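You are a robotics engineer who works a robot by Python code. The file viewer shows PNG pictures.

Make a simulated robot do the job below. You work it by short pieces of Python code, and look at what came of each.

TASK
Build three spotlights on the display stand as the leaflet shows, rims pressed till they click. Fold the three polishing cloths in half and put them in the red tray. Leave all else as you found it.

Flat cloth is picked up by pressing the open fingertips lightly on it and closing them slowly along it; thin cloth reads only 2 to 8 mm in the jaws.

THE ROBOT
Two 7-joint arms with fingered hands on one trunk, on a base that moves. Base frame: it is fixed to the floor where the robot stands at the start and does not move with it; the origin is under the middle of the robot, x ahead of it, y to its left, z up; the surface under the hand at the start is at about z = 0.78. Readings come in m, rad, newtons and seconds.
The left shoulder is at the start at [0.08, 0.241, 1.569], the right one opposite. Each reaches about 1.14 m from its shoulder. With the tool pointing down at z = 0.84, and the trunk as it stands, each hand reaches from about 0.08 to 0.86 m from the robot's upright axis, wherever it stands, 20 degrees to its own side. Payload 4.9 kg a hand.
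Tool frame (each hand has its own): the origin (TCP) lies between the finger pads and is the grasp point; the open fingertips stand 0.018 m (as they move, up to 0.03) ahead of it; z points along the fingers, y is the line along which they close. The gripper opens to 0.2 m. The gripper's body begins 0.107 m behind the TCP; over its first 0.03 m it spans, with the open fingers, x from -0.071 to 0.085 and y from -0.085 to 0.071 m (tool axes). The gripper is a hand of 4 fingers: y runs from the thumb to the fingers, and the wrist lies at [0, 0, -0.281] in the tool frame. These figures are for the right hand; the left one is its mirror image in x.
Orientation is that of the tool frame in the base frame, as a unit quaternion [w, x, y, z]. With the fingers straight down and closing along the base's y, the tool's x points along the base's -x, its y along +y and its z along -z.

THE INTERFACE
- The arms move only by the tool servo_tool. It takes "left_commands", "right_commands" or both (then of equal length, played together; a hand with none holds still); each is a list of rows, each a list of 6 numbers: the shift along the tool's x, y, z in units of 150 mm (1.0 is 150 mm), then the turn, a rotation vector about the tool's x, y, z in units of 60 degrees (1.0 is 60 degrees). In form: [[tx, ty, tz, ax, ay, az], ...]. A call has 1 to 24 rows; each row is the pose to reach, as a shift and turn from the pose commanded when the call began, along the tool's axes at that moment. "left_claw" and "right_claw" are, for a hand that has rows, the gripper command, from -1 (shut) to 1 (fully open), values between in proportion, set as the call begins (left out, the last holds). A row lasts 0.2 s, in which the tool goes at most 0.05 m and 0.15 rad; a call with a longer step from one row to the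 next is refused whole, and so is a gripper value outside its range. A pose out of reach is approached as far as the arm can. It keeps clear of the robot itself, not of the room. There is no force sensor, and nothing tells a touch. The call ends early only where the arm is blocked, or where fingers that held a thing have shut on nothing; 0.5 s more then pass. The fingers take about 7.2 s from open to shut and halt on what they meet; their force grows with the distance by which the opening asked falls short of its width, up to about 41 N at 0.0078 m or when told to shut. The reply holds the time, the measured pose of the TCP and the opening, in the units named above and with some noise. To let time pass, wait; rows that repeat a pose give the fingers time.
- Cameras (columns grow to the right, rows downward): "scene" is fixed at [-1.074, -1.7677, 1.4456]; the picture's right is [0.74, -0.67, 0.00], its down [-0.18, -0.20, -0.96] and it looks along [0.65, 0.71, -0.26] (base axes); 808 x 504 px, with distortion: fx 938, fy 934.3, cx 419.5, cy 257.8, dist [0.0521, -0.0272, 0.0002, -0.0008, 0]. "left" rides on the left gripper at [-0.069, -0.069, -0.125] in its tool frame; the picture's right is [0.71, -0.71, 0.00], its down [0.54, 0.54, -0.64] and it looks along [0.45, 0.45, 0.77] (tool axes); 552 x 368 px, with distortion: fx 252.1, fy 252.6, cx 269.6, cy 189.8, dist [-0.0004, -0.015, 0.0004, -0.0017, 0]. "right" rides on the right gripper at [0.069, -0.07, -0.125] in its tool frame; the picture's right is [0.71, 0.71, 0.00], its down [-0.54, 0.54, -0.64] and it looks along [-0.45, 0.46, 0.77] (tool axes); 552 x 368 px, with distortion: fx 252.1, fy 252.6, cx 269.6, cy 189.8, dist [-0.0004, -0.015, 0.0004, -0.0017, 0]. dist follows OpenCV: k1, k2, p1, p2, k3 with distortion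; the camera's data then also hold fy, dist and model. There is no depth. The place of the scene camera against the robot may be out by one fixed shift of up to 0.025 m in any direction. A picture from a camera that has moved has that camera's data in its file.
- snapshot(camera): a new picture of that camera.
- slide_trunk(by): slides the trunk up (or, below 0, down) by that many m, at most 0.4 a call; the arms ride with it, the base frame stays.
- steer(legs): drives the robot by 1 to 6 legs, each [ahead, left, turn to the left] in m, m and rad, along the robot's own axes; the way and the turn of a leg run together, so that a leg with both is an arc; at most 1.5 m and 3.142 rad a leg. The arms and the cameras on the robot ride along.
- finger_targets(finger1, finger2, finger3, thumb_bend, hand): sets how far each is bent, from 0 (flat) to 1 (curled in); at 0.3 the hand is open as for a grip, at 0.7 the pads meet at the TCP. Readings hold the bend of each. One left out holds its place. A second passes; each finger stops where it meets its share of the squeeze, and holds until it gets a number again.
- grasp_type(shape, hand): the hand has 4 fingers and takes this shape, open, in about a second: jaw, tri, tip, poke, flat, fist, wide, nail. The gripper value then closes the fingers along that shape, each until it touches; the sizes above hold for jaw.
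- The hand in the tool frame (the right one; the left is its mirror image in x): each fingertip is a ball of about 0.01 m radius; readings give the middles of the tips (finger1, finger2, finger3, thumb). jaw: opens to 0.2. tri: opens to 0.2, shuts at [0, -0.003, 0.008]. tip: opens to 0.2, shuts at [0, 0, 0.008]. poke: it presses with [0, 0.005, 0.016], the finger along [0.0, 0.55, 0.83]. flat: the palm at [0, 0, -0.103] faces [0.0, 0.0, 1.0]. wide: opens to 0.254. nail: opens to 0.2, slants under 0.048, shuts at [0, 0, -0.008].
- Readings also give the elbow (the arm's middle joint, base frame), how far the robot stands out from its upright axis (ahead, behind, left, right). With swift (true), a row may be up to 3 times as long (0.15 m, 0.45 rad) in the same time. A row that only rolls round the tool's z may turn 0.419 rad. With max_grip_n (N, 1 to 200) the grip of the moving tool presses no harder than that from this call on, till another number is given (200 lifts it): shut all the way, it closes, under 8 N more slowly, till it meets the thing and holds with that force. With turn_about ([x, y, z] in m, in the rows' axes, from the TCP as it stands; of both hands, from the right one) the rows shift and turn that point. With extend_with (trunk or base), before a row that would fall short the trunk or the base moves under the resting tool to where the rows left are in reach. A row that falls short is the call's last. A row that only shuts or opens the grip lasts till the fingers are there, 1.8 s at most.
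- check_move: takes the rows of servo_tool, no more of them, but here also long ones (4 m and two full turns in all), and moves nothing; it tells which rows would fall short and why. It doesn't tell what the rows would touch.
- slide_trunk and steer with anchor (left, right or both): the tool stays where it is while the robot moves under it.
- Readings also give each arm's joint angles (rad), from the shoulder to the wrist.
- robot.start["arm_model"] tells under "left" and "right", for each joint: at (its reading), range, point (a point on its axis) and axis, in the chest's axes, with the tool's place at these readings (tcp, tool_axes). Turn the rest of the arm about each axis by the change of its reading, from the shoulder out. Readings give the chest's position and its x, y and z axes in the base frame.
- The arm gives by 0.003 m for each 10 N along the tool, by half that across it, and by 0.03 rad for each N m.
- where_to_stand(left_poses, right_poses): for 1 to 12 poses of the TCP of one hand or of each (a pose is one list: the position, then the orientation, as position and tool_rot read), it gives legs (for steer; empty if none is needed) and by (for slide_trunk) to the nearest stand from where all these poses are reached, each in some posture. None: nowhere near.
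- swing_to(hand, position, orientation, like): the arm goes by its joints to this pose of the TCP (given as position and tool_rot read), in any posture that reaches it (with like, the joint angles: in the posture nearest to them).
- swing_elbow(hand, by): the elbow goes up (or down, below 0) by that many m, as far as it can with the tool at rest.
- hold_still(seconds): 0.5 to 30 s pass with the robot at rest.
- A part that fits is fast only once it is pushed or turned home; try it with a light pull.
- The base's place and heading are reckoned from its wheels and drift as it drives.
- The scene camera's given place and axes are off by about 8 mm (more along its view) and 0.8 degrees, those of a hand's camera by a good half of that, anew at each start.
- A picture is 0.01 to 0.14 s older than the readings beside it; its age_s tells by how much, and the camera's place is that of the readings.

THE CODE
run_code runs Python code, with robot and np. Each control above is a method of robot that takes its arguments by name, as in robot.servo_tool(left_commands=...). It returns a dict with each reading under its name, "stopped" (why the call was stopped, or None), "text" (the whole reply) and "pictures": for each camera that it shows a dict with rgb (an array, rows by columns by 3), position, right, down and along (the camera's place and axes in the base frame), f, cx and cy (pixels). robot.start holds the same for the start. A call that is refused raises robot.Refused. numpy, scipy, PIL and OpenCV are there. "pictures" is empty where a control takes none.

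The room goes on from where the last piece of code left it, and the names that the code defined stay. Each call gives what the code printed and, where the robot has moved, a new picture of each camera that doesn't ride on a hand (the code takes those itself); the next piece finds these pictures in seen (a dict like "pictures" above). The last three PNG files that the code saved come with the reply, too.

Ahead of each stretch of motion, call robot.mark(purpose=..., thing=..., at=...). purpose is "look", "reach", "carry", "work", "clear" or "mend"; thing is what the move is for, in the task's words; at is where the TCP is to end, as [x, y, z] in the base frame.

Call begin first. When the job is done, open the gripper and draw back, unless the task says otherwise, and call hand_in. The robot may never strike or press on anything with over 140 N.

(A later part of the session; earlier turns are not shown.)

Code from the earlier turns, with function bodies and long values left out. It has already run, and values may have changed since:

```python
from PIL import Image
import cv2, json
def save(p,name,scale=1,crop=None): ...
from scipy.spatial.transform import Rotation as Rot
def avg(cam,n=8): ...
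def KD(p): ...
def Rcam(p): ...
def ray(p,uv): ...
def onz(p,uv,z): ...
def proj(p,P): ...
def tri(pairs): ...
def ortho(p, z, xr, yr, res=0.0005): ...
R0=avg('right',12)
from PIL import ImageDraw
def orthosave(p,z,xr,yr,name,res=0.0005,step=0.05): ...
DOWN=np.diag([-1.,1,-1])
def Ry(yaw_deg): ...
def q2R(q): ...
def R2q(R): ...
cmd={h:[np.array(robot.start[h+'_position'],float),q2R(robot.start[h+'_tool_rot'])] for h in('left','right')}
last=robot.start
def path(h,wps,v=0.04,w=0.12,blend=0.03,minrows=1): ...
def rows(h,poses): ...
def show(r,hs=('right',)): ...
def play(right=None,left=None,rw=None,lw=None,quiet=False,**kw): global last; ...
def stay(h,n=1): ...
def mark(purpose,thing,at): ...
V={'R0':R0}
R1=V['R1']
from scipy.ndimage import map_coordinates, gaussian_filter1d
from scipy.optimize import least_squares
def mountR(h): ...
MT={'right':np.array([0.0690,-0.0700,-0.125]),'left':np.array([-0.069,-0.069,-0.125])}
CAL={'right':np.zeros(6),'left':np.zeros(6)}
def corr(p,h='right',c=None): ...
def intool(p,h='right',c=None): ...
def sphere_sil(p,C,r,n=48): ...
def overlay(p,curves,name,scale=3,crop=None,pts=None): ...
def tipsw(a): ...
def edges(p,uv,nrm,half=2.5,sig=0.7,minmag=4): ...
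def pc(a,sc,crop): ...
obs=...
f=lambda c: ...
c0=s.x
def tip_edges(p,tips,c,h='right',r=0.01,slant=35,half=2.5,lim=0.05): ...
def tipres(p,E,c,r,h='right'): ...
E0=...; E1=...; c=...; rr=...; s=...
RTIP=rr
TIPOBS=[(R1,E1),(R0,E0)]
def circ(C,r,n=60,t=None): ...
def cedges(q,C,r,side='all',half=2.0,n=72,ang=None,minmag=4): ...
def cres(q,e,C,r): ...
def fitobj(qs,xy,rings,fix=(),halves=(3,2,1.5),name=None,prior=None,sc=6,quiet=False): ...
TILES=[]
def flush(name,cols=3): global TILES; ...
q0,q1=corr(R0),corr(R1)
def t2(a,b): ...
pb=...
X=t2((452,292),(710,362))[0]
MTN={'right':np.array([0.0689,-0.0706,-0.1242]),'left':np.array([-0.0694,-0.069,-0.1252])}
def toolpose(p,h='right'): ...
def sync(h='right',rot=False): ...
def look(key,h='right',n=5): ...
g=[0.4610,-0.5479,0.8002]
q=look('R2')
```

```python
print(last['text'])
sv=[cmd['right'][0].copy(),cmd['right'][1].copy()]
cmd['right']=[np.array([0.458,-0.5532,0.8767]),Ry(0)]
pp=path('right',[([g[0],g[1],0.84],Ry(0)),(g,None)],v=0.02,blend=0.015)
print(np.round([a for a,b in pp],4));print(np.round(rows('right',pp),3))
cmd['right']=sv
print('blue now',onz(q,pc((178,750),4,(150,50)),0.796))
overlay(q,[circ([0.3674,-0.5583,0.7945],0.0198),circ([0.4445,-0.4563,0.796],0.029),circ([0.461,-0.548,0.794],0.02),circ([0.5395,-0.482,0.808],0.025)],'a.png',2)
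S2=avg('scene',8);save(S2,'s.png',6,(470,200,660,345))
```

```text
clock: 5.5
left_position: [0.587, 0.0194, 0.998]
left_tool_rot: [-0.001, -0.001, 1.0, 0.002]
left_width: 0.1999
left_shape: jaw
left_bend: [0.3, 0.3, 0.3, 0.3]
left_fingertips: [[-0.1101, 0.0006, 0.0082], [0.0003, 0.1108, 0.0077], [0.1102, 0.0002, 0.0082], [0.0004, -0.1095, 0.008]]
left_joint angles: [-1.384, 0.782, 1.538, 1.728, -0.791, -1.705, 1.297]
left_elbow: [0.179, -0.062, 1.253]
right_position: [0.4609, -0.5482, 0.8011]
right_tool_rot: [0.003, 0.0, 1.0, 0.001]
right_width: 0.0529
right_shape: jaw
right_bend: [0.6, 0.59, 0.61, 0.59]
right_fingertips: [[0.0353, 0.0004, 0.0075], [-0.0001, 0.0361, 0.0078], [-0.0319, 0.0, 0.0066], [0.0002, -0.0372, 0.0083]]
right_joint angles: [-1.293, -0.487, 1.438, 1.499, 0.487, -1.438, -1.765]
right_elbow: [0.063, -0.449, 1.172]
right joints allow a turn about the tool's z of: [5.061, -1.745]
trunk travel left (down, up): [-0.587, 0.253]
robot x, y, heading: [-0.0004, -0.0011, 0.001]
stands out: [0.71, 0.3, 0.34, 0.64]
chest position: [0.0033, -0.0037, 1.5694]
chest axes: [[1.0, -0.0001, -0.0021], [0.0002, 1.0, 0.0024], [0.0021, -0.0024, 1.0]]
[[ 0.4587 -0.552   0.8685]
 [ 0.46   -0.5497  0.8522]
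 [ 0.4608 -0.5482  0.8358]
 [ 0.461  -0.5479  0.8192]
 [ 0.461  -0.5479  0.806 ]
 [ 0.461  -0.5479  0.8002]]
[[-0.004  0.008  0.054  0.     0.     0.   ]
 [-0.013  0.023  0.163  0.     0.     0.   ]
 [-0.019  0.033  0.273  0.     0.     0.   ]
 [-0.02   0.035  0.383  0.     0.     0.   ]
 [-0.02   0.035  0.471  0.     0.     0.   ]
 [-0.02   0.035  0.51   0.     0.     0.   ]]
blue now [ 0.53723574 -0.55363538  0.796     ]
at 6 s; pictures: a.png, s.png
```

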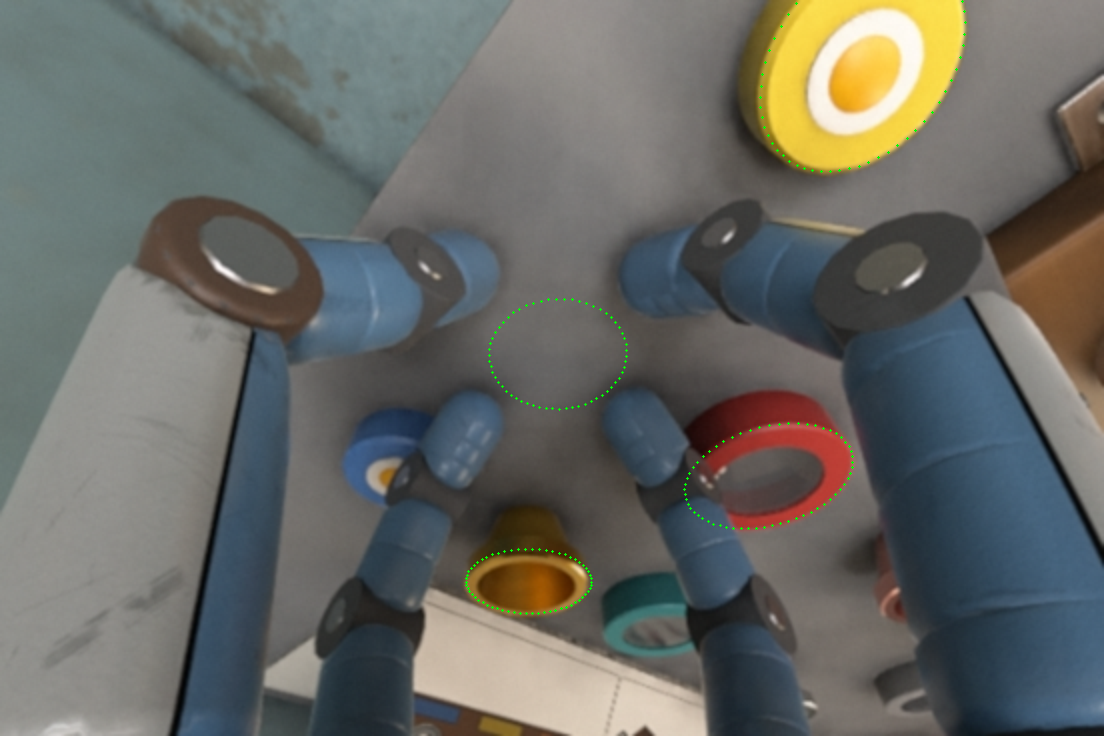

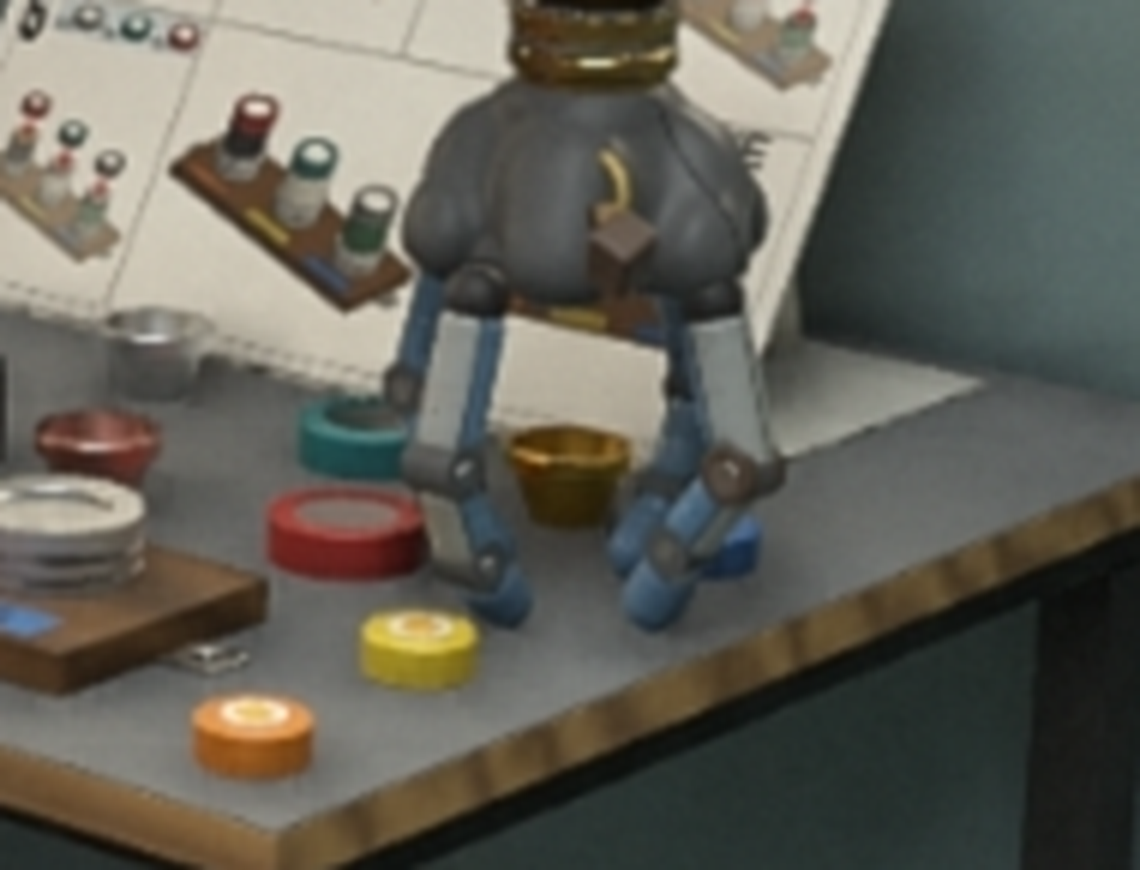

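```python
LED=dict(zw=0.7962,rw=0.0112,zt=0.7938,r=0.0198,zb=0.780)
pb=fitobj([q],dict(LED,x=0.537,y=-0.5536),[('zw','rw','all'),('zt','r','all'),('zb','r','near')],fix=['zw','rw','zt','r','zb'])
flush('b.png')
h=[pb['x'],pb['y'],0.835]
mark('mend','blue LED module',h)
c0_=cmd['right'][0]
play(right=path('right',[([c0_[0]-0.002,c0_[1],0.852],Ry(0)),([h[0]-0.01,h[1],0.856],Ry(-40)),(h,Ry(-45))],v=0.025,blend=0.012),rw=0.06)
q=look('R3');save(q,'a.png',2)
pb=fitobj([q],dict(LED,x=pb['x'],y=pb['y']),[('zw','rw','all'),('zt','r','all'),('zb','r','near')],fix=['zw','rw','zt','r','zb'])
flush('c.png')
```

```text
{'zw': 0.7962, 'rw': 0.0112, 'zt': 0.7938, 'r': 0.0198, 'zb': 0.78, 'x': 0.5369, 'y': -0.5498} n 109 med 0.2
right t 8.3 pos [ 0.537  -0.55    0.8346] err mm [ 0.1 -0.2 -0.4] rot err deg [ 0.06 -0.15 -0.13] w 0.0598 stop None
   tips [[0.0394, 0.0005, 0.0076], [-0.0003, 0.0405, 0.0077], [-0.0405, 0.0004, 0.0077], [0.0002, -0.0398, 0.0078]] bend [0.58, 0.58, 0.58, 0.58]
R3 tcp(pic) [ 0.5382 -0.5502  0.8346] reading-pic mm [-1.2  0.2  0. ] rot [  0.08  -0.15 -45.14]
{'zw': 0.7962, 'rw': 0.0112, 'zt': 0.7938, 'r': 0.0198, 'zb': 0.78, 'x': 0.5393, 'y': -0.5505} n 169 med 0.11
at 8 s; pictures: scene, a.png, t.png, c.png
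```

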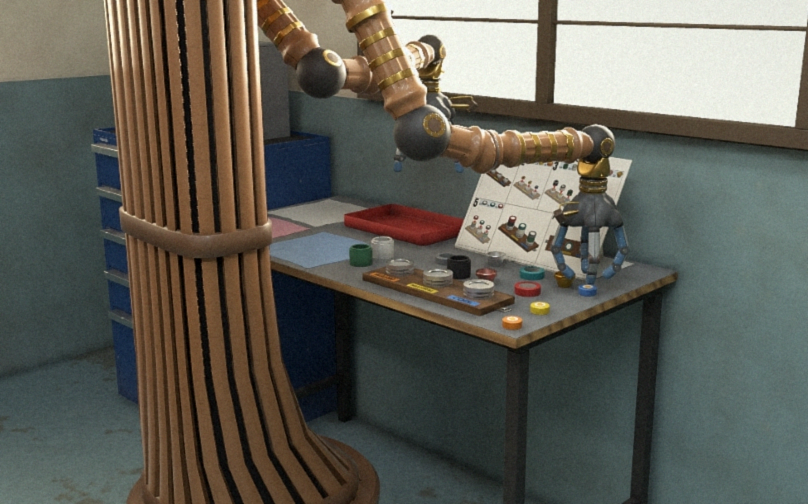

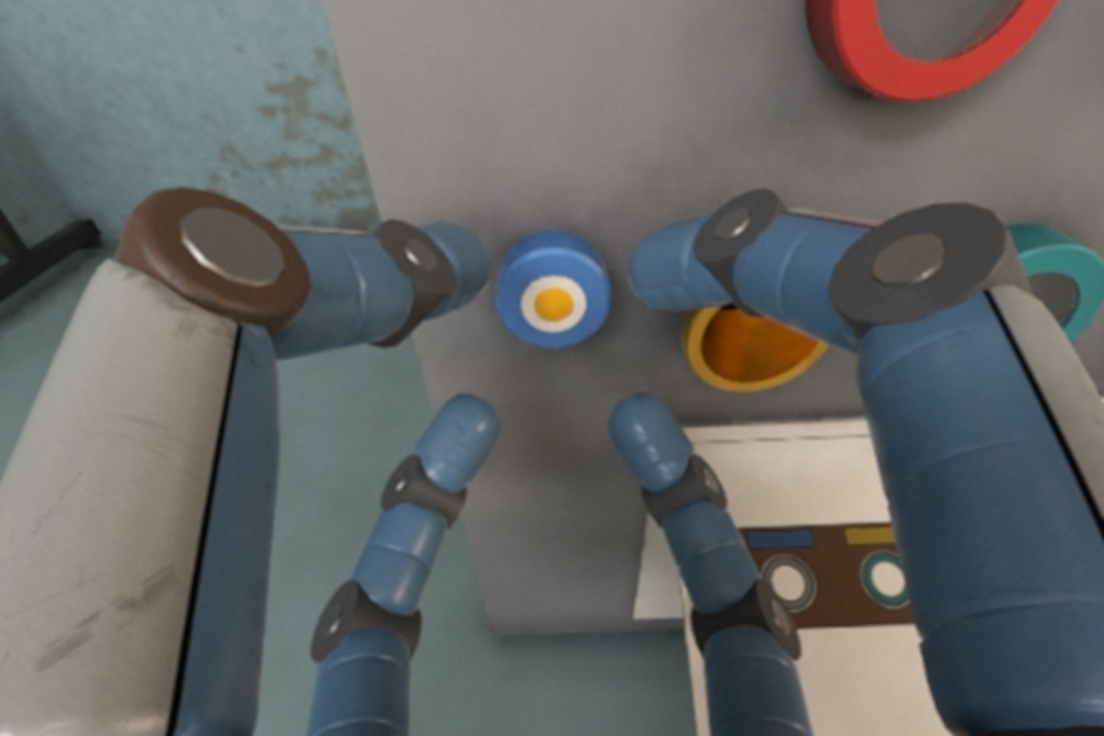

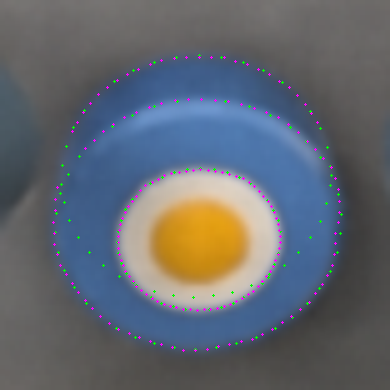

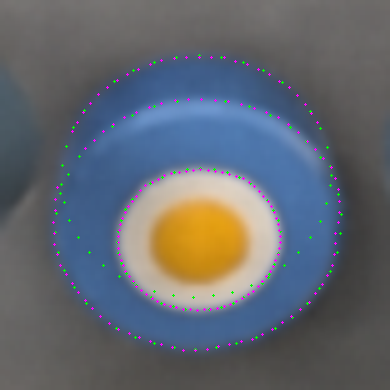

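```python
MTN={k:v.copy() for k,v in MT.items()}
def overlay(p,curves,name,scale=3,crop=None,pts=None):
    crop=crop or (0,0,p['rgb'].shape[1],p['rgb'].shape[0])
    im=Image.fromarray(p['rgb']).crop(crop);im=im.resize((im.width*scale,im.height*scale),Image.BICUBIC);d=ImageDraw.Draw(im)
    for c in curves:
        for u,v in proj(p,c).reshape(-1,2):
            x=(u+.5-crop[0])*scale;y=(v+.5-crop[1])*scale;d.ellipse([x-1,y-1,x+1,y+1],fill=(0,255,0))
    if pts is not None:
        for u,v in pts:
            x=(u+.5-crop[0])*scale;y=(v+.5-crop[1])*scale;d.ellipse([x-1,y-1,x+1,y+1],fill=(255,0,255))
    if name: im.save(name)
    return im
def fitobj(qs,xy,rings,fix=(),halves=(3,2,1.5),quiet=False,free=None,tile=True):
    par=dict(xy);keys=[k for k in par if k not in fix] if free is None else list(free)
    def Cz(p_,ri): return [p_['x'],p_['y'],p_[ri[0]]+p_.get('dz',0)]
    for hf in halves:
        E=[(q,ri,cedges(q,Cz(par,ri),par[ri[1]],ri[2],hf,ang=(q.get('ang') if len(ri)<4 else ri[3]))) for q in qs for ri in rings]
        E=[(q,ri,unmasked(q,e)) for q,ri,e in E]
        def f(x):
            p_=dict(par);p_.update(zip(keys,x))
            o=[cres(q,e,Cz(p_,ri),p_[ri[1]]) for q,ri,e in E]
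            o.append((np.array(x)-[xy[k] for k in keys])/0.01)
            return np.concatenate(o)
        s=least_squares(f,[par[k] for k in keys],loss='cauchy',f_scale=0.3,x_scale=0.001);par.update(zip(keys,s.x))
    if not quiet: print({k:round(float(par[k]),4) for k in keys},'n',len(s.fun),'med',np.round(np.median(np.abs(s.fun)),2))
    if tile:
      for q in qs:
        cs=[circ(Cz(par,ri),par[ri[1]],40) for ri in rings];uv=proj(q,np.vstack(cs));m=(uv.max(0)+uv.min(0))/2;hw=int((uv.max(0)-uv.min(0)).max()/2+10)
        crop=(int(m[0])-hw,int(m[1])-hw,int(m[0])+hw,int(m[1])+hw);k=max(2,int(440/(2*hw)))
        TILES.append(overlay(q,cs,None,k,crop,np.vstack([e for q_,ri,e in E if q_ is q])))
    par['E']=E
    return par
def unmasked(q,e):
    if 'mask' not in q or len(e)==0: return e
    return e[~q['mask'][np.round(e[:,1]).astype(int),np.round(e[:,0]).astype(int)]]
def sync(h='right',rot=True):
    pt,Rt=toolpose(robot.snapshot(camera=h)['pictures'][h],h);cmd[h][0]=pt
    if rot: cmd[h][1]=Rt
LED=dict(zw=0.7955,rw=0.0112,zt=0.793,r=0.0198,zb=0.7793,dz=0.)
LR=[('zw','rw','all'),('zt','r','all'),('zb','r','near')]
q=corr(V['R3']);pb=fitobj([q],dict(LED,x=0.539,y=-0.551),LR,free='xy',tile=False)
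sync();print(cmd['right'][0])
g=[pb['x'],pb['y'],0.7995]
mark('reach','blue LED module',g)
play(right=path('right',[([g[0],g[1],0.825],Ry(-45)),(g,None)],v=0.01,blend=0.005))
q=look('R4');save(q,'a.png',4,(150,50,410,290))
pb=fitobj([q],dict(LED,x=g[0],y=g[1]),LR,free=['x','y','dz']);flush('b.png')
```

```text
{'x': 0.5389, 'y': -0.551} n 169 med 0.11
[ 0.53785095 -0.55069492  0.83378539]
right t 9.7 pos [ 0.5382 -0.55    0.7999] err mm [-0.7  1.   0.4] rot err deg [ 0.04  0.11 -0.03] w 0.0598 stop None
   tips [[0.0394, 0.0005, 0.0076], [-0.0003, 0.0405, 0.0077], [-0.0405, 0.0004, 0.0077], [0.0002, -0.0398, 0.0078]] bend [0.58, 0.58, 0.58, 0.58]
R4 tcp(pic) [ 0.539  -0.5507  0.7991] reading-pic mm [-0.8  0.7  0.8] rot [ 3.000e-02  3.000e-02 -4.503e+01]
{'x': 0.5392, 'y': -0.5512, 'dz': -0.0003} n 173 med 0.2
at 10 s; pictures: scene, a.png, b.png
```

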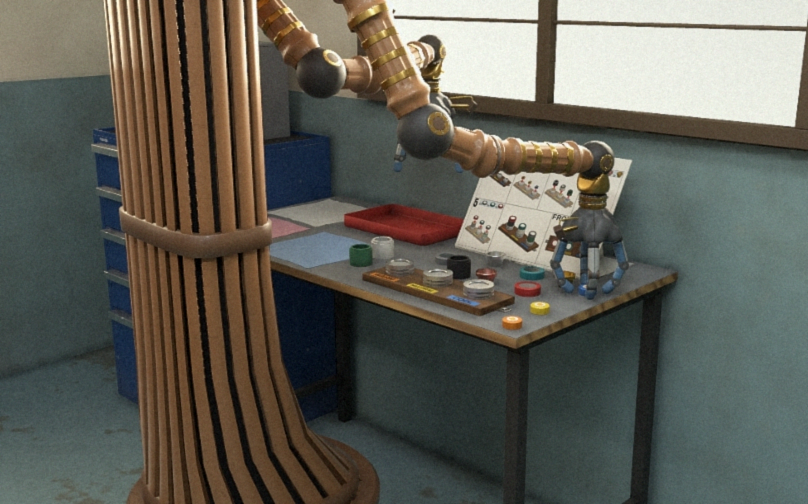

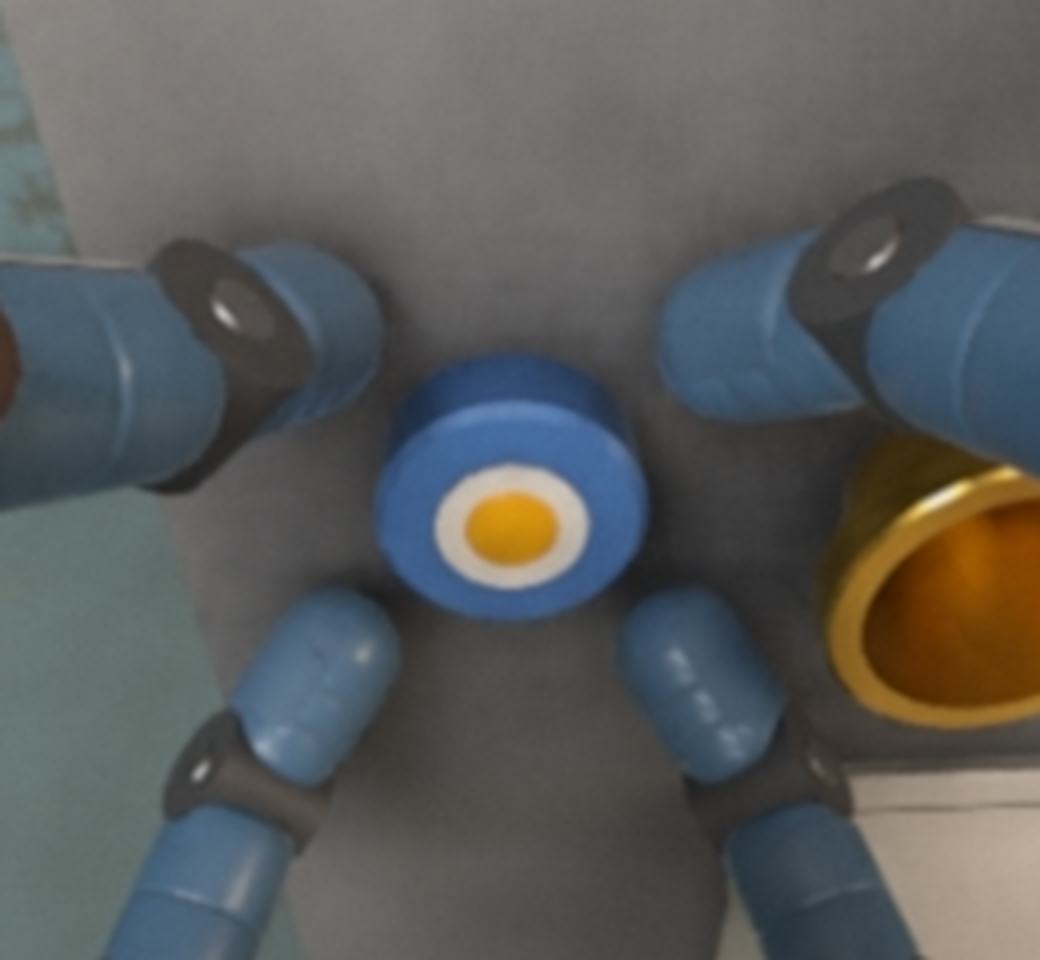

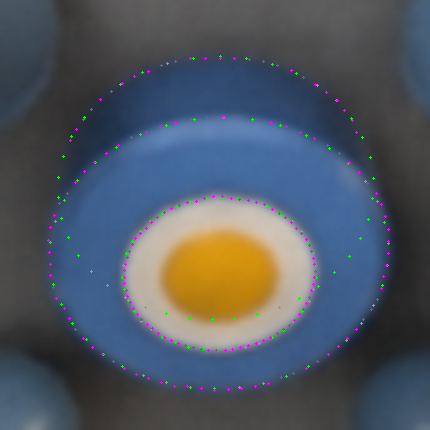

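```python
play(right=stay('right'),rw=0.0,max_grip_n=8)
q=look('R5');save(q,'a.png',4,(150,50,410,290))
pb=fitobj([q],dict(LED,x=g[0],y=g[1]),LR,free=['x','y','dz']);flush('b.png')
```

```text
right t 11.6 pos [ 0.5382 -0.5496  0.8003] err mm [-0.7  1.4  0.8] rot err deg [ 0.15  0.06 -0.03] w 0.0322 stop None
   tips [[0.0275, 0.0007, 0.0079], [0.0, 0.0294, 0.0095], [-0.0277, 0.0, 0.0086], [0.0001, -0.0248, 0.0084]] bend [0.63, 0.62, 0.63, 0.64]
R5 tcp(pic) [ 0.5391 -0.5502  0.7995] reading-pic mm [-0.9  0.6  0.8] rot [ 6.000e-02 -2.000e-02 -4.503e+01]
{'x': 0.5415, 'y': -0.5493, 'dz': 0.0} n 151 med 0.2
at 12 s; pictures: scene, a.png, b.png
```

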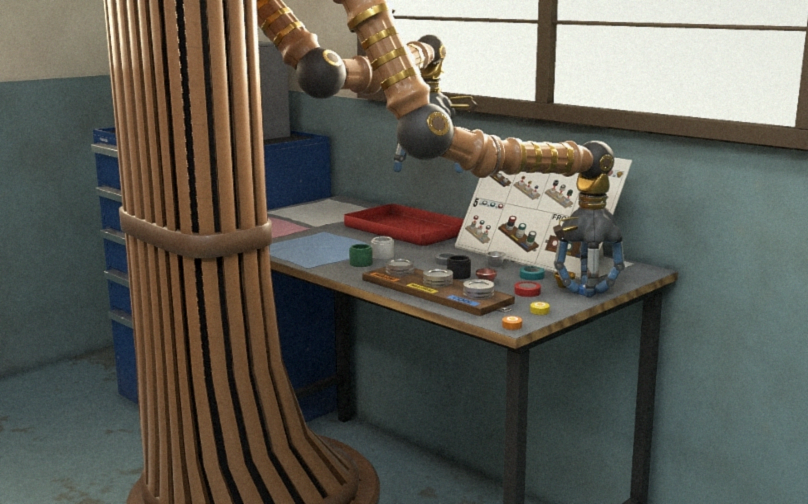

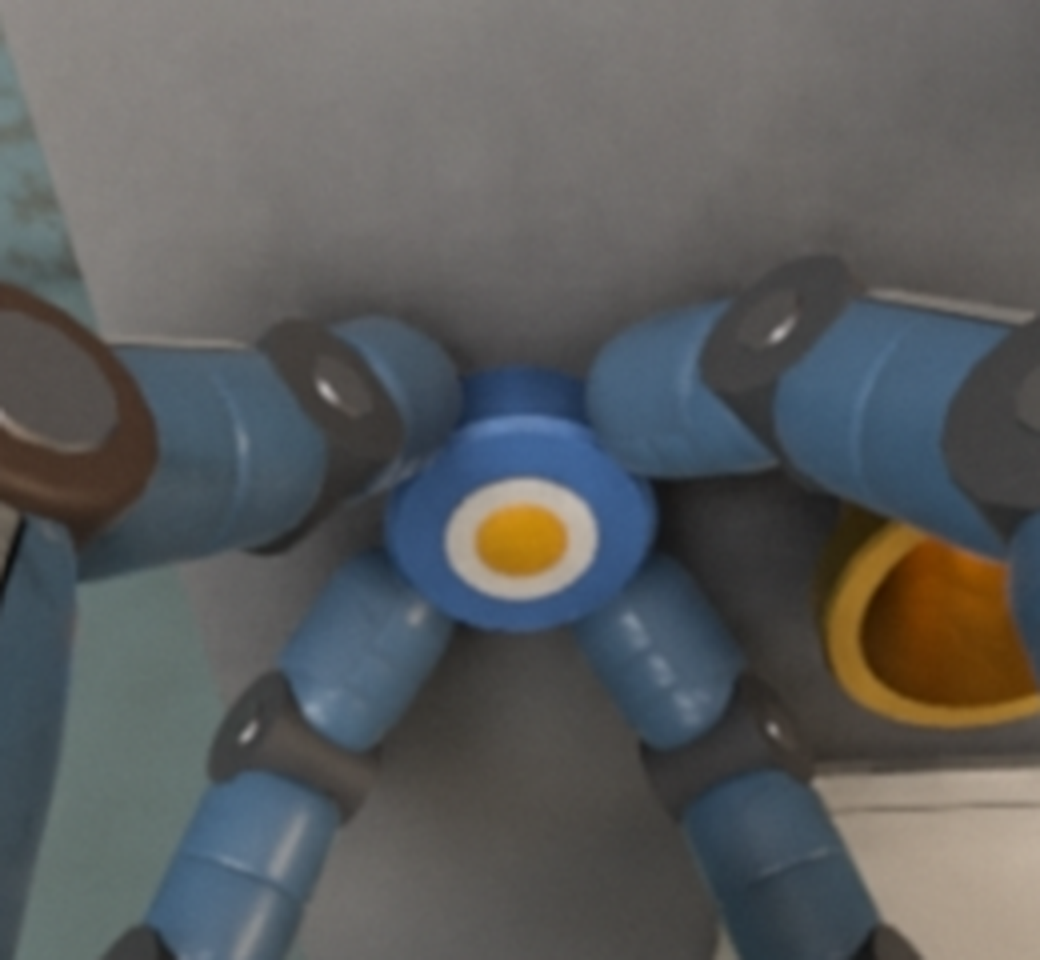

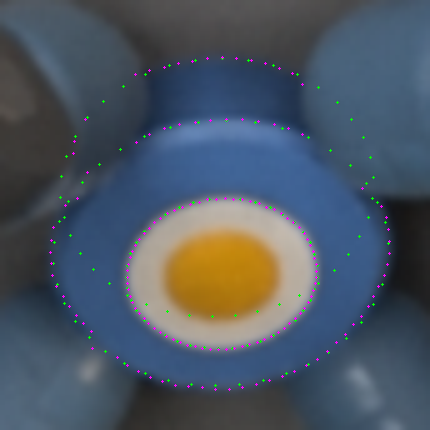

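```python
q0=corr(V['R0'])
def pc4(a): return pc(a,4,(240,0))
for z in (0.81,0.82,0.83): print(z,onz(q0,pc4((419,330)),z),onz(q0,pc4((703,650)),z),onz(q0,pc4((890,865)),z))
HS=onz(q0,pc4((419,330)),0.82)
h=[HS[0]-0.002,HS[1]-0.001,0.865]
mark('carry','blue LED module',[h[0],h[1],0.838])
c0_=cmd['right'][0]
play(right=path('right',[([c0_[0],c0_[1],0.865],None),([h[0]+0.02,h[1]-0.01,0.875],None),(h,None)],v=0.035,blend=0.025))
q=look('R6');save(q,'a.png',2)
pb=fitobj([q],dict(LED,x=h[0]+0.002,y=h[1]+0.001,dz=0.0655),LR,free=['x','y','dz']);flush('b.png')
```

```text
0.81 [ 0.31294872 -0.4287379   0.81      ] [ 0.30478255 -0.30368401  0.81      ] [ 0.29687029 -0.17859986  0.81      ]
0.82 [ 0.31293811 -0.43287954  0.82      ] [ 0.30512771 -0.31327375  0.82      ] [ 0.29756016 -0.19363901  0.82      ]
0.83 [ 0.31292751 -0.43702118  0.83      ] [ 0.30547287 -0.32286349  0.83      ] [ 0.29825003 -0.20867816  0.83      ]
right t 14.8 pos [ 0.3099 -0.4332  0.8664] err mm [-1.   0.7  1.4] rot err deg [ 0.15  0.06 -0.03] w 0.0322 stop None
   tips [[0.0275, 0.0007, 0.0079], [-0.0003, 0.0278, 0.009], [-0.0266, 0.0001, 0.0077], [0.0, -0.0253, 0.0084]] bend [0.63, 0.62, 0.63, 0.64]
R6 tcp(pic) [ 0.3105 -0.4338  0.8658] reading-pic mm [-0.6  0.6  0.6] rot [ 5.000e-02 -2.000e-02 -4.504e+01]
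{'x': 0.313, 'y': -0.4327, 'dz': 0.0661} n 152 med 0.2
at 15 s; pictures: scene, a.png, b.png
```

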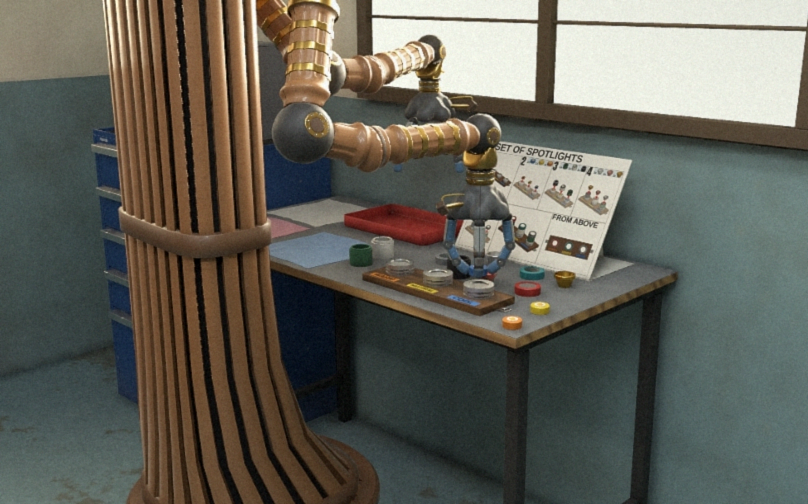

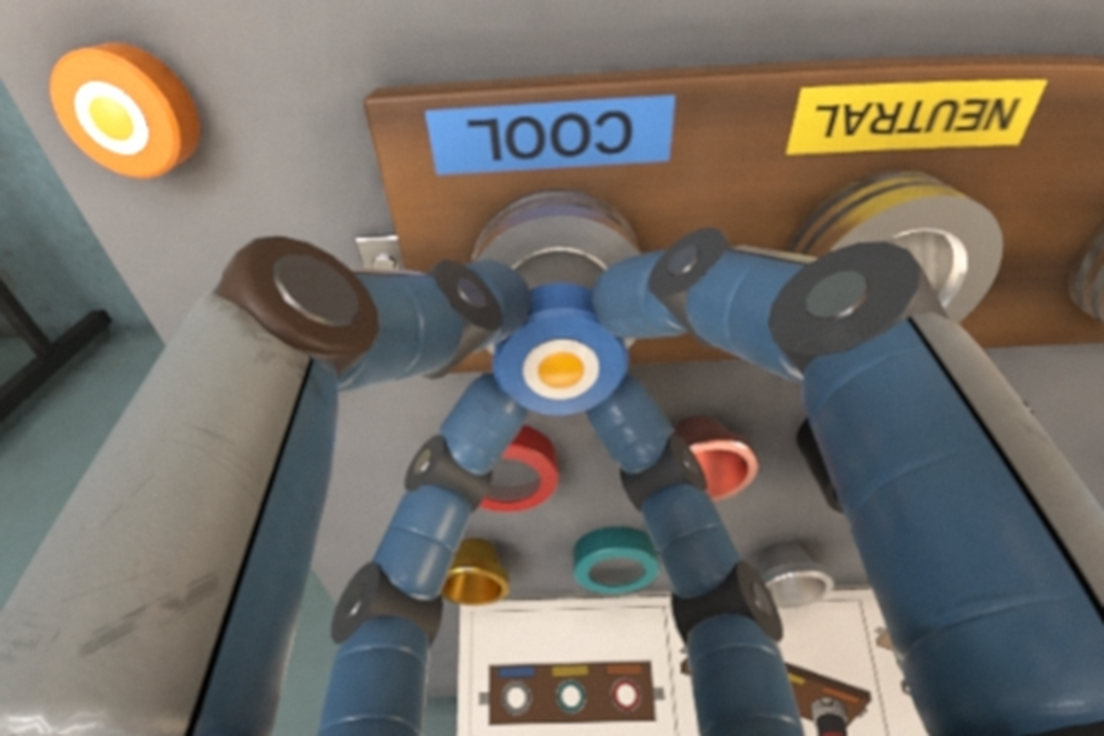

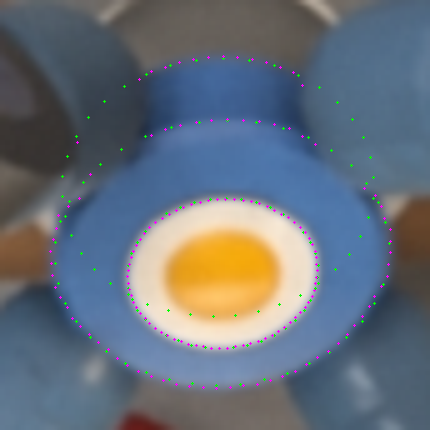

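```python
def fmask(p,h='right',grow=0.002,held=None):
    q=intool(p,h);m=np.zeros(p['rgb'].shape[:2],np.uint8)
    for T in p['tips']:
        a=np.linalg.norm(T[:2]);u=np.r_[T[:2]/a,0];Z=np.array([0,0,1.])
        j1=np.interp(a,[0.01,0.028,0.044,0.11],[0.026,0.043,0.057,0.111]);j2=np.interp(a,[0.01,0.028,0.044,0.11],[0.052,0.064,0.074,0.103])
        ch=[(u*a+Z*0.008,0.0105),(u*j1+Z*-0.011,0.0145),(u*j2+Z*-0.042,0.017),(u*0.057+Z*-0.105,0.015)]
        for (A,ra),(B,rb) in zip(ch[:-1],ch[1:]):
            for s in np.linspace(0,1,14):
                C=A+(B-A)*s;r_=(ra if s==0 else rb if s==1 else 0.0115)+grow
                P=sphere_sil(q,C,r_,24)[0];Pc=(P-q['position'])@Rcam(q).T
                if (np.hypot(Pc[:,0],Pc[:,1])>2.2*Pc[:,2]).any(): continue
                cv2.fillConvexPoly(m,np.round(proj(q,P)).astype(np.int32),1)
    if held is not None:
        cv2.fillConvexPoly(m,cv2.convexHull(np.round(proj(corr(p,h),held)).astype(np.int32)),1)
    return m>0
V['R0']['tips']=tipsw(0.1096);V['R1']['tips']=tipsw(0.044)
for k in V: V[k]['mask']=fmask(V[k])
V['R6']['mask']=fmask(V['R6'],held=np.vstack([circ([pb['x'],pb['y'],z+pb['dz']],0.021) for z in(0.7793,0.794)]))
def mshow(p):
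    a=p['rgb'].copy();a[p['mask']]=(a[p['mask']]*0.6+np.array([0,100,0])).astype(np.uint8);return a
Image.fromarray(np.vstack([np.hstack([mshow(V['R0']),mshow(V['R1'])]),np.hstack([mshow(V['R3']),mshow(V['R6'])])])).save('a.png')
Q={k:corr(V[k]) for k in V}
SR=[('zt','r','all'),('zt','ri','all')]
sc=fitobj([Q['R0'],Q['R6'],Q['R1']],dict(x=0.313,y=-0.433,zt=0.82,r=0.034,ri=0.022),SR)
sn=fitobj([Q['R0'],Q['R6']],dict(x=0.305,y=-0.313,zt=0.82,r=0.034,ri=0.022),SR)
sw=fitobj([Q['R0']],dict(x=0.2976,y=-0.1936,zt=sc['zt'],r=0.034,ri=0.022),SR,fix=['zt'])
flush('b.png')
```

```text
{'x': 0.3144, 'y': -0.4311, 'zt': 0.8191, 'r': 0.0335, 'ri': 0.0204} n 167 med 0.18
{'x': 0.3064, 'y': -0.3099, 'zt': 0.8185, 'r': 0.0335, 'ri': 0.0219} n 124 med 0.13
{'x': 0.2988, 'y': -0.1907, 'r': 0.0333, 'ri': 0.0219} n 110 med 0.09
at 15 s; pictures: a.png, b.png
```

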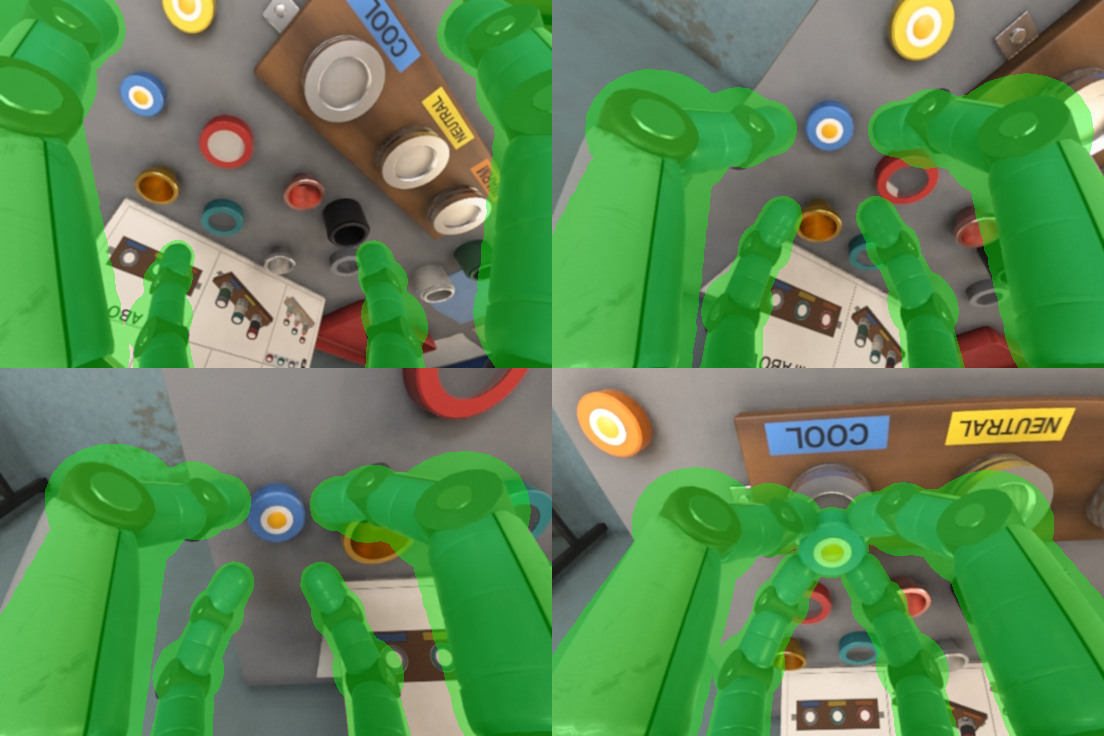

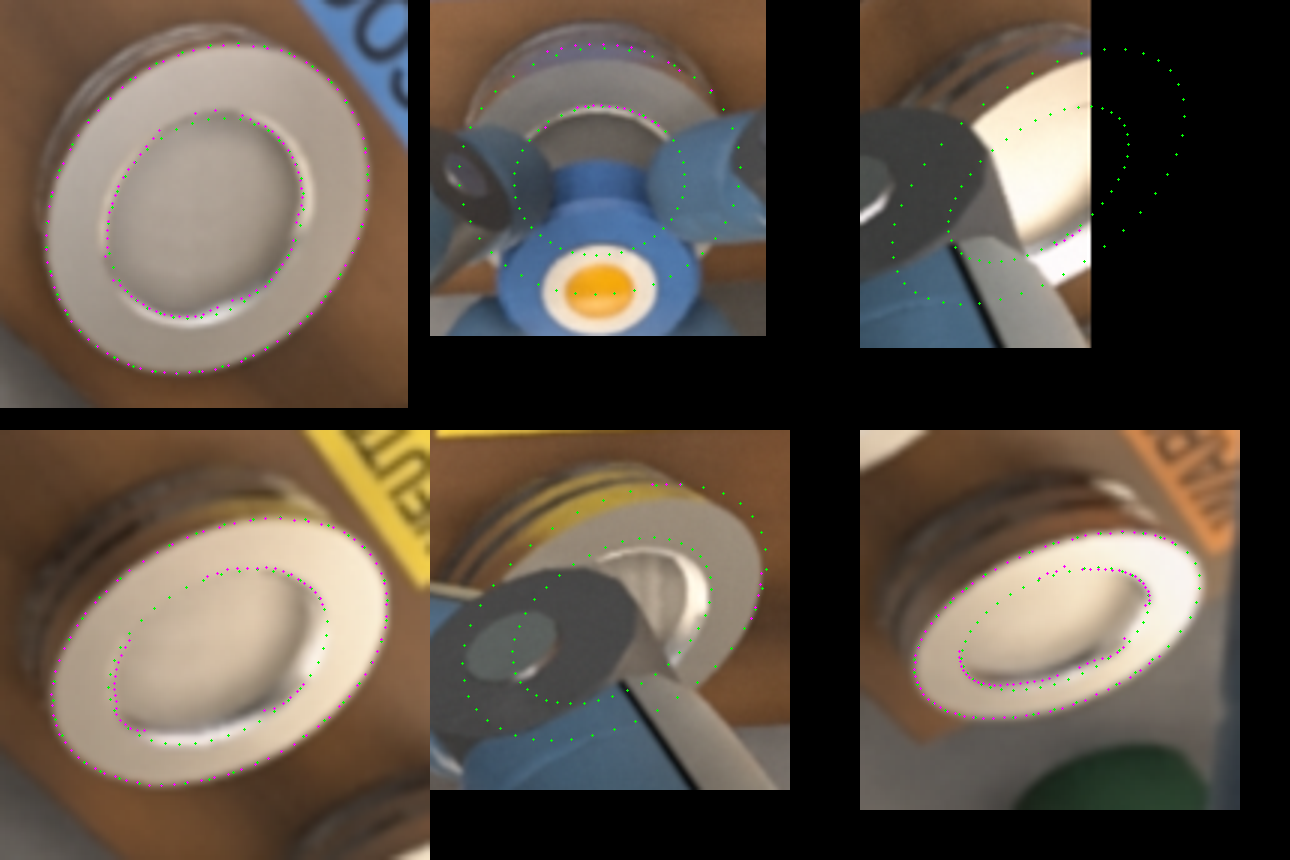

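```python
def fmask(p,h='right',grow=0.001,held=None):
    q=intool(p,h);m=np.zeros(p['rgb'].shape[:2],np.uint8)
    for T in p['tips']:
        a=np.linalg.norm(T[:2]);u=np.r_[T[:2]/a,0];Z=np.array([0,0,1.])
        j1=np.interp(a,[0.01,0.028,0.044,0.11],[0.026,0.043,0.057,0.111]);j2=np.interp(a,[0.01,0.028,0.044,0.11],[0.052,0.064,0.074,0.103])
        ch=[(u*a+Z*0.008,0.0105),(u*j1+Z*-0.011,0.0135),(u*j2+Z*-0.044,0.0150),(u*0.057+Z*-0.105,0.012)]
        for (A,ra),(B,rb) in zip(ch[:-1],ch[1:]):
            for s in np.linspace(0,1,14):
                C=A+(B-A)*s;r_=(ra if s==0 else rb if s==1 else 0.011)+grow
                P=sphere_sil(q,C,r_,24)[0];Pc=(P-q['position'])@Rcam(q).T
                if (np.hypot(Pc[:,0],Pc[:,1])>2.2*Pc[:,2]).any(): continue
                cv2.fillConvexPoly(m,np.round(proj(q,P)).astype(np.int32),1)
    if held is not None:
        cv2.fillConvexPoly(m,cv2.convexHull(np.round(proj(corr(p,h),held)).astype(np.int32)),1)
    return m>0
for k in V: V[k]['mask']=fmask(V[k]);V[k]['key']=k
V['R6']['mask']=fmask(V['R6'],held=np.vstack([circ([pb['x'],pb['y'],z+pb['dz']],0.021) for z in(0.7793,0.794)]))
Q={k:corr(V[k]) for k in V}
SR=[('zt','r','all')]
sc=fitobj([Q['R0'],Q['R6'],Q['R1']],dict(x=0.3144,y=-0.433,zt=0.8235,r=0.0328),SR,halves=(1.5,1.5))
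sn=fitobj([Q['R0'],Q['R6']],dict(x=0.3064,y=-0.3145,zt=0.8235,r=0.0328),SR,halves=(1.5,1.5))
flush('b.png')
def tp(*a):
    X,e=tri([(Q[k],(np.array(uv)+.5)/2-.5) for k,uv in a]);return np.round(X,4),e
print(tp(('R0',(801,145)),('R6',(670,160))),tp(('R0',(841,109)),('R6',(675,94))))
print(tp(('R0',(843,203)),('R6',(786,155))),tp(('R0',(883,173)),('R6',(801,87))),tp(('R0',(913,299)),('R6',(1018,145))),tp(('R0',(948,275)),('R6',(1047,80))))
```

```text
{'x': 0.3145, 'y': -0.4324, 'zt': 0.8227, 'r': 0.0329} n 107 med 0.11
{'x': 0.3067, 'y': -0.3138, 'zt': 0.8228, 'r': 0.0329} n 105 med 0.1
(array([ 0.272 , -0.3949,  0.7981]), [array([0. , 0.7]), array([-0.6, -0.5])]) (array([ 0.2522, -0.3965,  0.7978]), [array([-0. ,  0.5]), array([-0.5, -0.4])])
(array([ 0.2697, -0.3562,  0.7991]), [array([0.1, 0.6]), array([-0.7, -0.5])]) (array([ 0.2497, -0.3571,  0.7987]), [array([0. , 0.1]), array([-0.1, -0.1])]) (array([ 0.2644, -0.2779,  0.8002]), [array([0.1, 0.2]), array([-0.5, -0.2])]) (array([ 0.2448, -0.2777,  0.7983]), [array([0.2, 0.3]), array([-0.7, -0.2])])
at 15 s; pictures: b.png
```

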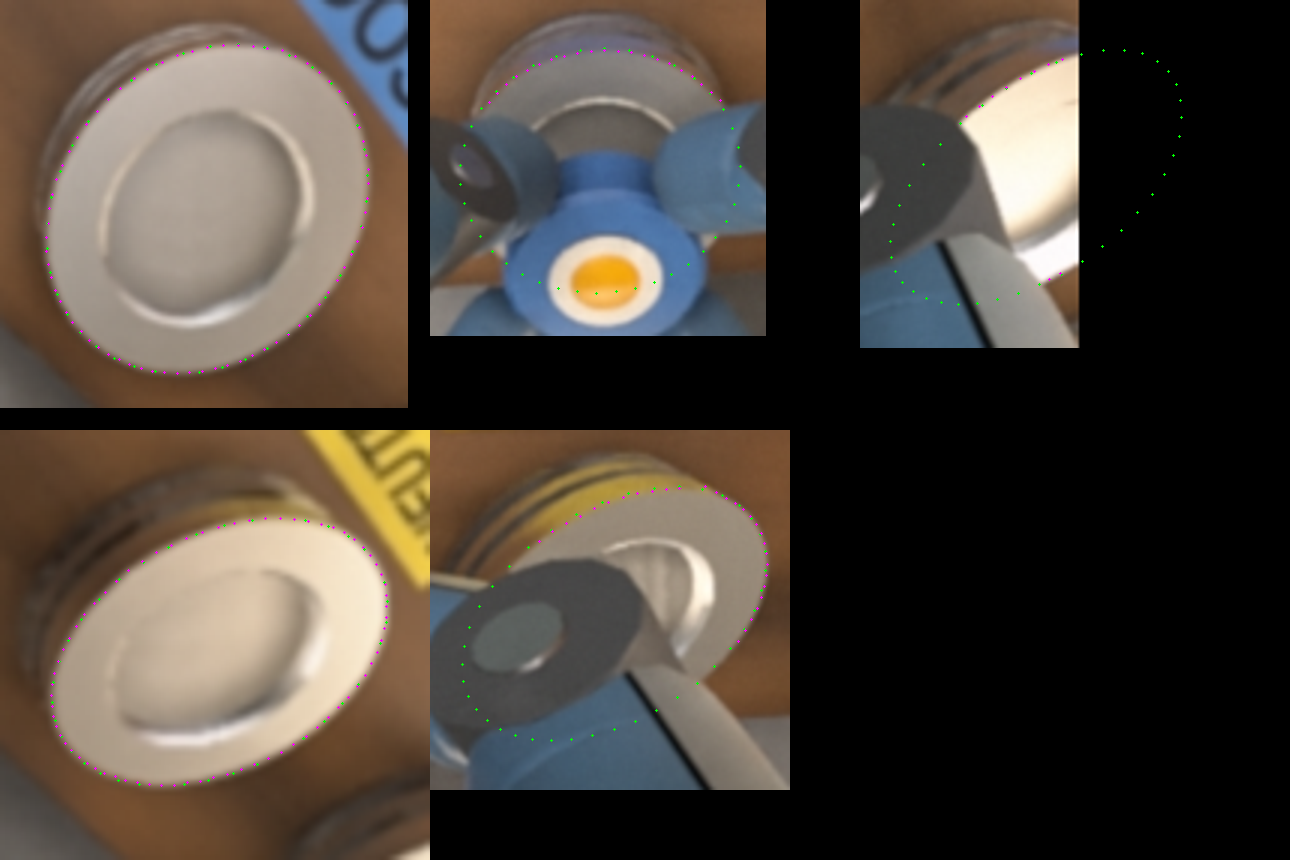

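```python
OB={}
def addobj(name,keys,init,rings,halves=(3,2,1.5),tile=True,**k):
    print(name,end=' ');p=fitobj([corr(V[k_],V[k_].get('hand','right')) for k_ in keys],init,rings,halves=halves,tile=tile,**k);OB[name]=p;return p
RR=[('zt','ri','all'),('zt','r','all')]
cl=lambda d:{k:v for k,v in d.items() if k not in('E','dz')}
addobj('sinkC',['R0','R1','R6'],cl(sc),SR,(1.5,),False);addobj('sinkN',['R0','R6'],cl(sn),SR,(1.5,),False)
addobj('blue0',['R0','R1'],dict(x=0.4611,y=-0.5486,zw=.7955,rw=.0112),[('zw','rw','all')],tile=False)
addobj('blue1',['R3','R4'],dict(x=0.539,y=-0.551,zw=.7955,rw=.0112),[('zw','rw','all')],tile=False)
addobj('yellow',['R0','R1','R2'],dict(x=0.3674,y=-0.559,zw=.7955,rw=.0112),[('zw','rw','all')],tile=False)
addobj('rimR',['R0','R1','R2','R3','R6'],dict(x=0.4445,y=-0.457,zt=.7953,ri=.02,r=.029),RR,tile=False)
X=onz(Q['R0'],pc((444,441),2,(0,0)),0.7953)
addobj('rimT',['R0','R1','R2','R3','R6'],dict(x=X[0],y=X[1],zt=.7953,ri=.02,r=.029),RR)
addobj('gold',['R0','R1','R2','R3','R4','R6'],dict(x=0.5395,y=-0.4827,zt=.807,r=.025),[('zt','r','far')])
flush('a.png',4)
def bundle(names,h='right',tipw=0.5,sig_t=0.0004,sig_r=0.0007):
    vk=sorted({q['key'] for n in names for q,ri,e in OB[n]['E']})
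    idx=[(n,k) for n in names for k in OB[n] if k not in('E','dz')]
    x0=np.r_[CAL[h],RTIP,np.zeros(6*len(vk)),[OB[n][k] for n,k in idx]]
    def f(x):
        c=x[:6];dv=x[7:7+6*len(vk)].reshape(-1,6);QQ={k:corr(V[k],h,c+dv[i]) for i,k in enumerate(vk)}
        P={n:{} for n in names}
        for (n,k),v in zip(idx,x[7+6*len(vk):]): P[n][k]=v
        o=[cres(QQ[q['key']],e[::2],[P[n]['x'],P[n]['y'],P[n][ri[0]]],P[n][ri[1]]) for n in names for q,ri,e in OB[n]['E']]
        o+=[tipw*tipres(p,E,c,x[6],h) for p,E in TIPOBS]
        o.append((dv/np.r_[[sig_t]*3,[sig_r]*3]).ravel()*0.3)
        o.append((x[7+6*len(vk):]-x0[7+6*len(vk):])/0.02)
        return np.concatenate(o)
    s=least_squares(f,x0,loss='soft_l1',f_scale=0.3,x_scale=0.001,max_nfev=12)
    c=s.x[:6];print('cal',np.round(c[:3]*1000,2),np.round(np.degrees(c[3:]),2),s.x[6],'med',np.median(np.abs(s.fun)))
    for k,d in zip(vk,s.x[7:7+6*len(vk)].reshape(-1,6)): print(k,np.round(d[:3]*1000,2),np.round(np.degrees(d[3:]),2))
    for (n,k),v in zip(idx,s.x[7+6*len(vk):]): OB[n][k]=v
    for n in names: print(n,{k:round(float(v),4) for k,v in cl(OB[n]).items()})
    return c
cnew=bundle(list(OB))
```

```text
sinkC {'x': 0.3145, 'y': -0.4325, 'zt': 0.8228, 'r': 0.0329} n 107 med 0.11
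sinkN {'x': 0.3067, 'y': -0.3138, 'zt': 0.8228, 'r': 0.033} n 105 med 0.11
blue0 {'x': 0.4613, 'y': -0.5485, 'zw': 0.7954, 'rw': 0.0112} n 148 med 0.1
blue1 {'x': 0.5391, 'y': -0.5511, 'zw': 0.7952, 'rw': 0.0111} n 148 med 0.1
yellow {'x': 0.3675, 'y': -0.5589, 'zw': 0.7961, 'rw': 0.0111} n 173 med 0.1
rimR {'x': 0.4446, 'y': -0.457, 'zt': 0.7954, 'ri': 0.02, 'r': 0.0292} n 450 med 0.23
rimT {'x': 0.543, 'y': -0.3841, 'zt': 0.7953, 'ri': 0.0196, 'r': 0.0286} n 468 med 0.2
gold {'x': 0.5393, 'y': -0.4828, 'zt': 0.8071, 'r': 0.0242} n 127 med 0.51
cal [-10.08   2.19  13.58] [ 0.05  0.42 -0.47] 0.01034501745410369 med 0.1419773530191612
R0 [-0.34 -0.08 -0.18] [-0.06 -0.02  0.02]
R1 [-0.37  0.    0.08] [-0.01  0.01  0.04]
R2 [-0.13 -0.17 -0.51] [ 0.1  -0.   -0.03]
R3 [ 0.21 -0.    0.4 ] [0.03 0.01 0.  ]
R4 [ 0.57 -0.17  0.11] [ 0.01  0.01 -0.  ]
R6 [ 0.13 -0.16  0.01] [-0.02 -0.02 -0.01]
sinkC {'x': 0.315, 'y': -0.432, 'zt': 0.8222, 'r': 0.033}
sinkN {'x': 0.3072, 'y': -0.3129, 'zt': 0.8223, 'r': 0.0331}
blue0 {'x': 0.4617, 'y': -0.5486, 'zw': 0.7954, 'rw': 0.0112}
blue1 {'x': 0.5391, 'y': -0.5509, 'zw': 0.7945, 'rw': 0.0112}
yellow {'x': 0.3679, 'y': -0.5589, 'zw': 0.7961, 'rw': 0.0111}
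rimR {'x': 0.4451, 'y': -0.4569, 'zt': 0.7955, 'ri': 0.0199, 'r': 0.0291}
rimT {'x': 0.5436, 'y': -0.3838, 'zt': 0.795, 'ri': 0.0197, 'r': 0.0291}
gold {'x': 0.5385, 'y': -0.4832, 'zt': 0.808, 'r': 0.0235}
at 15 s; pictures: a.png
```

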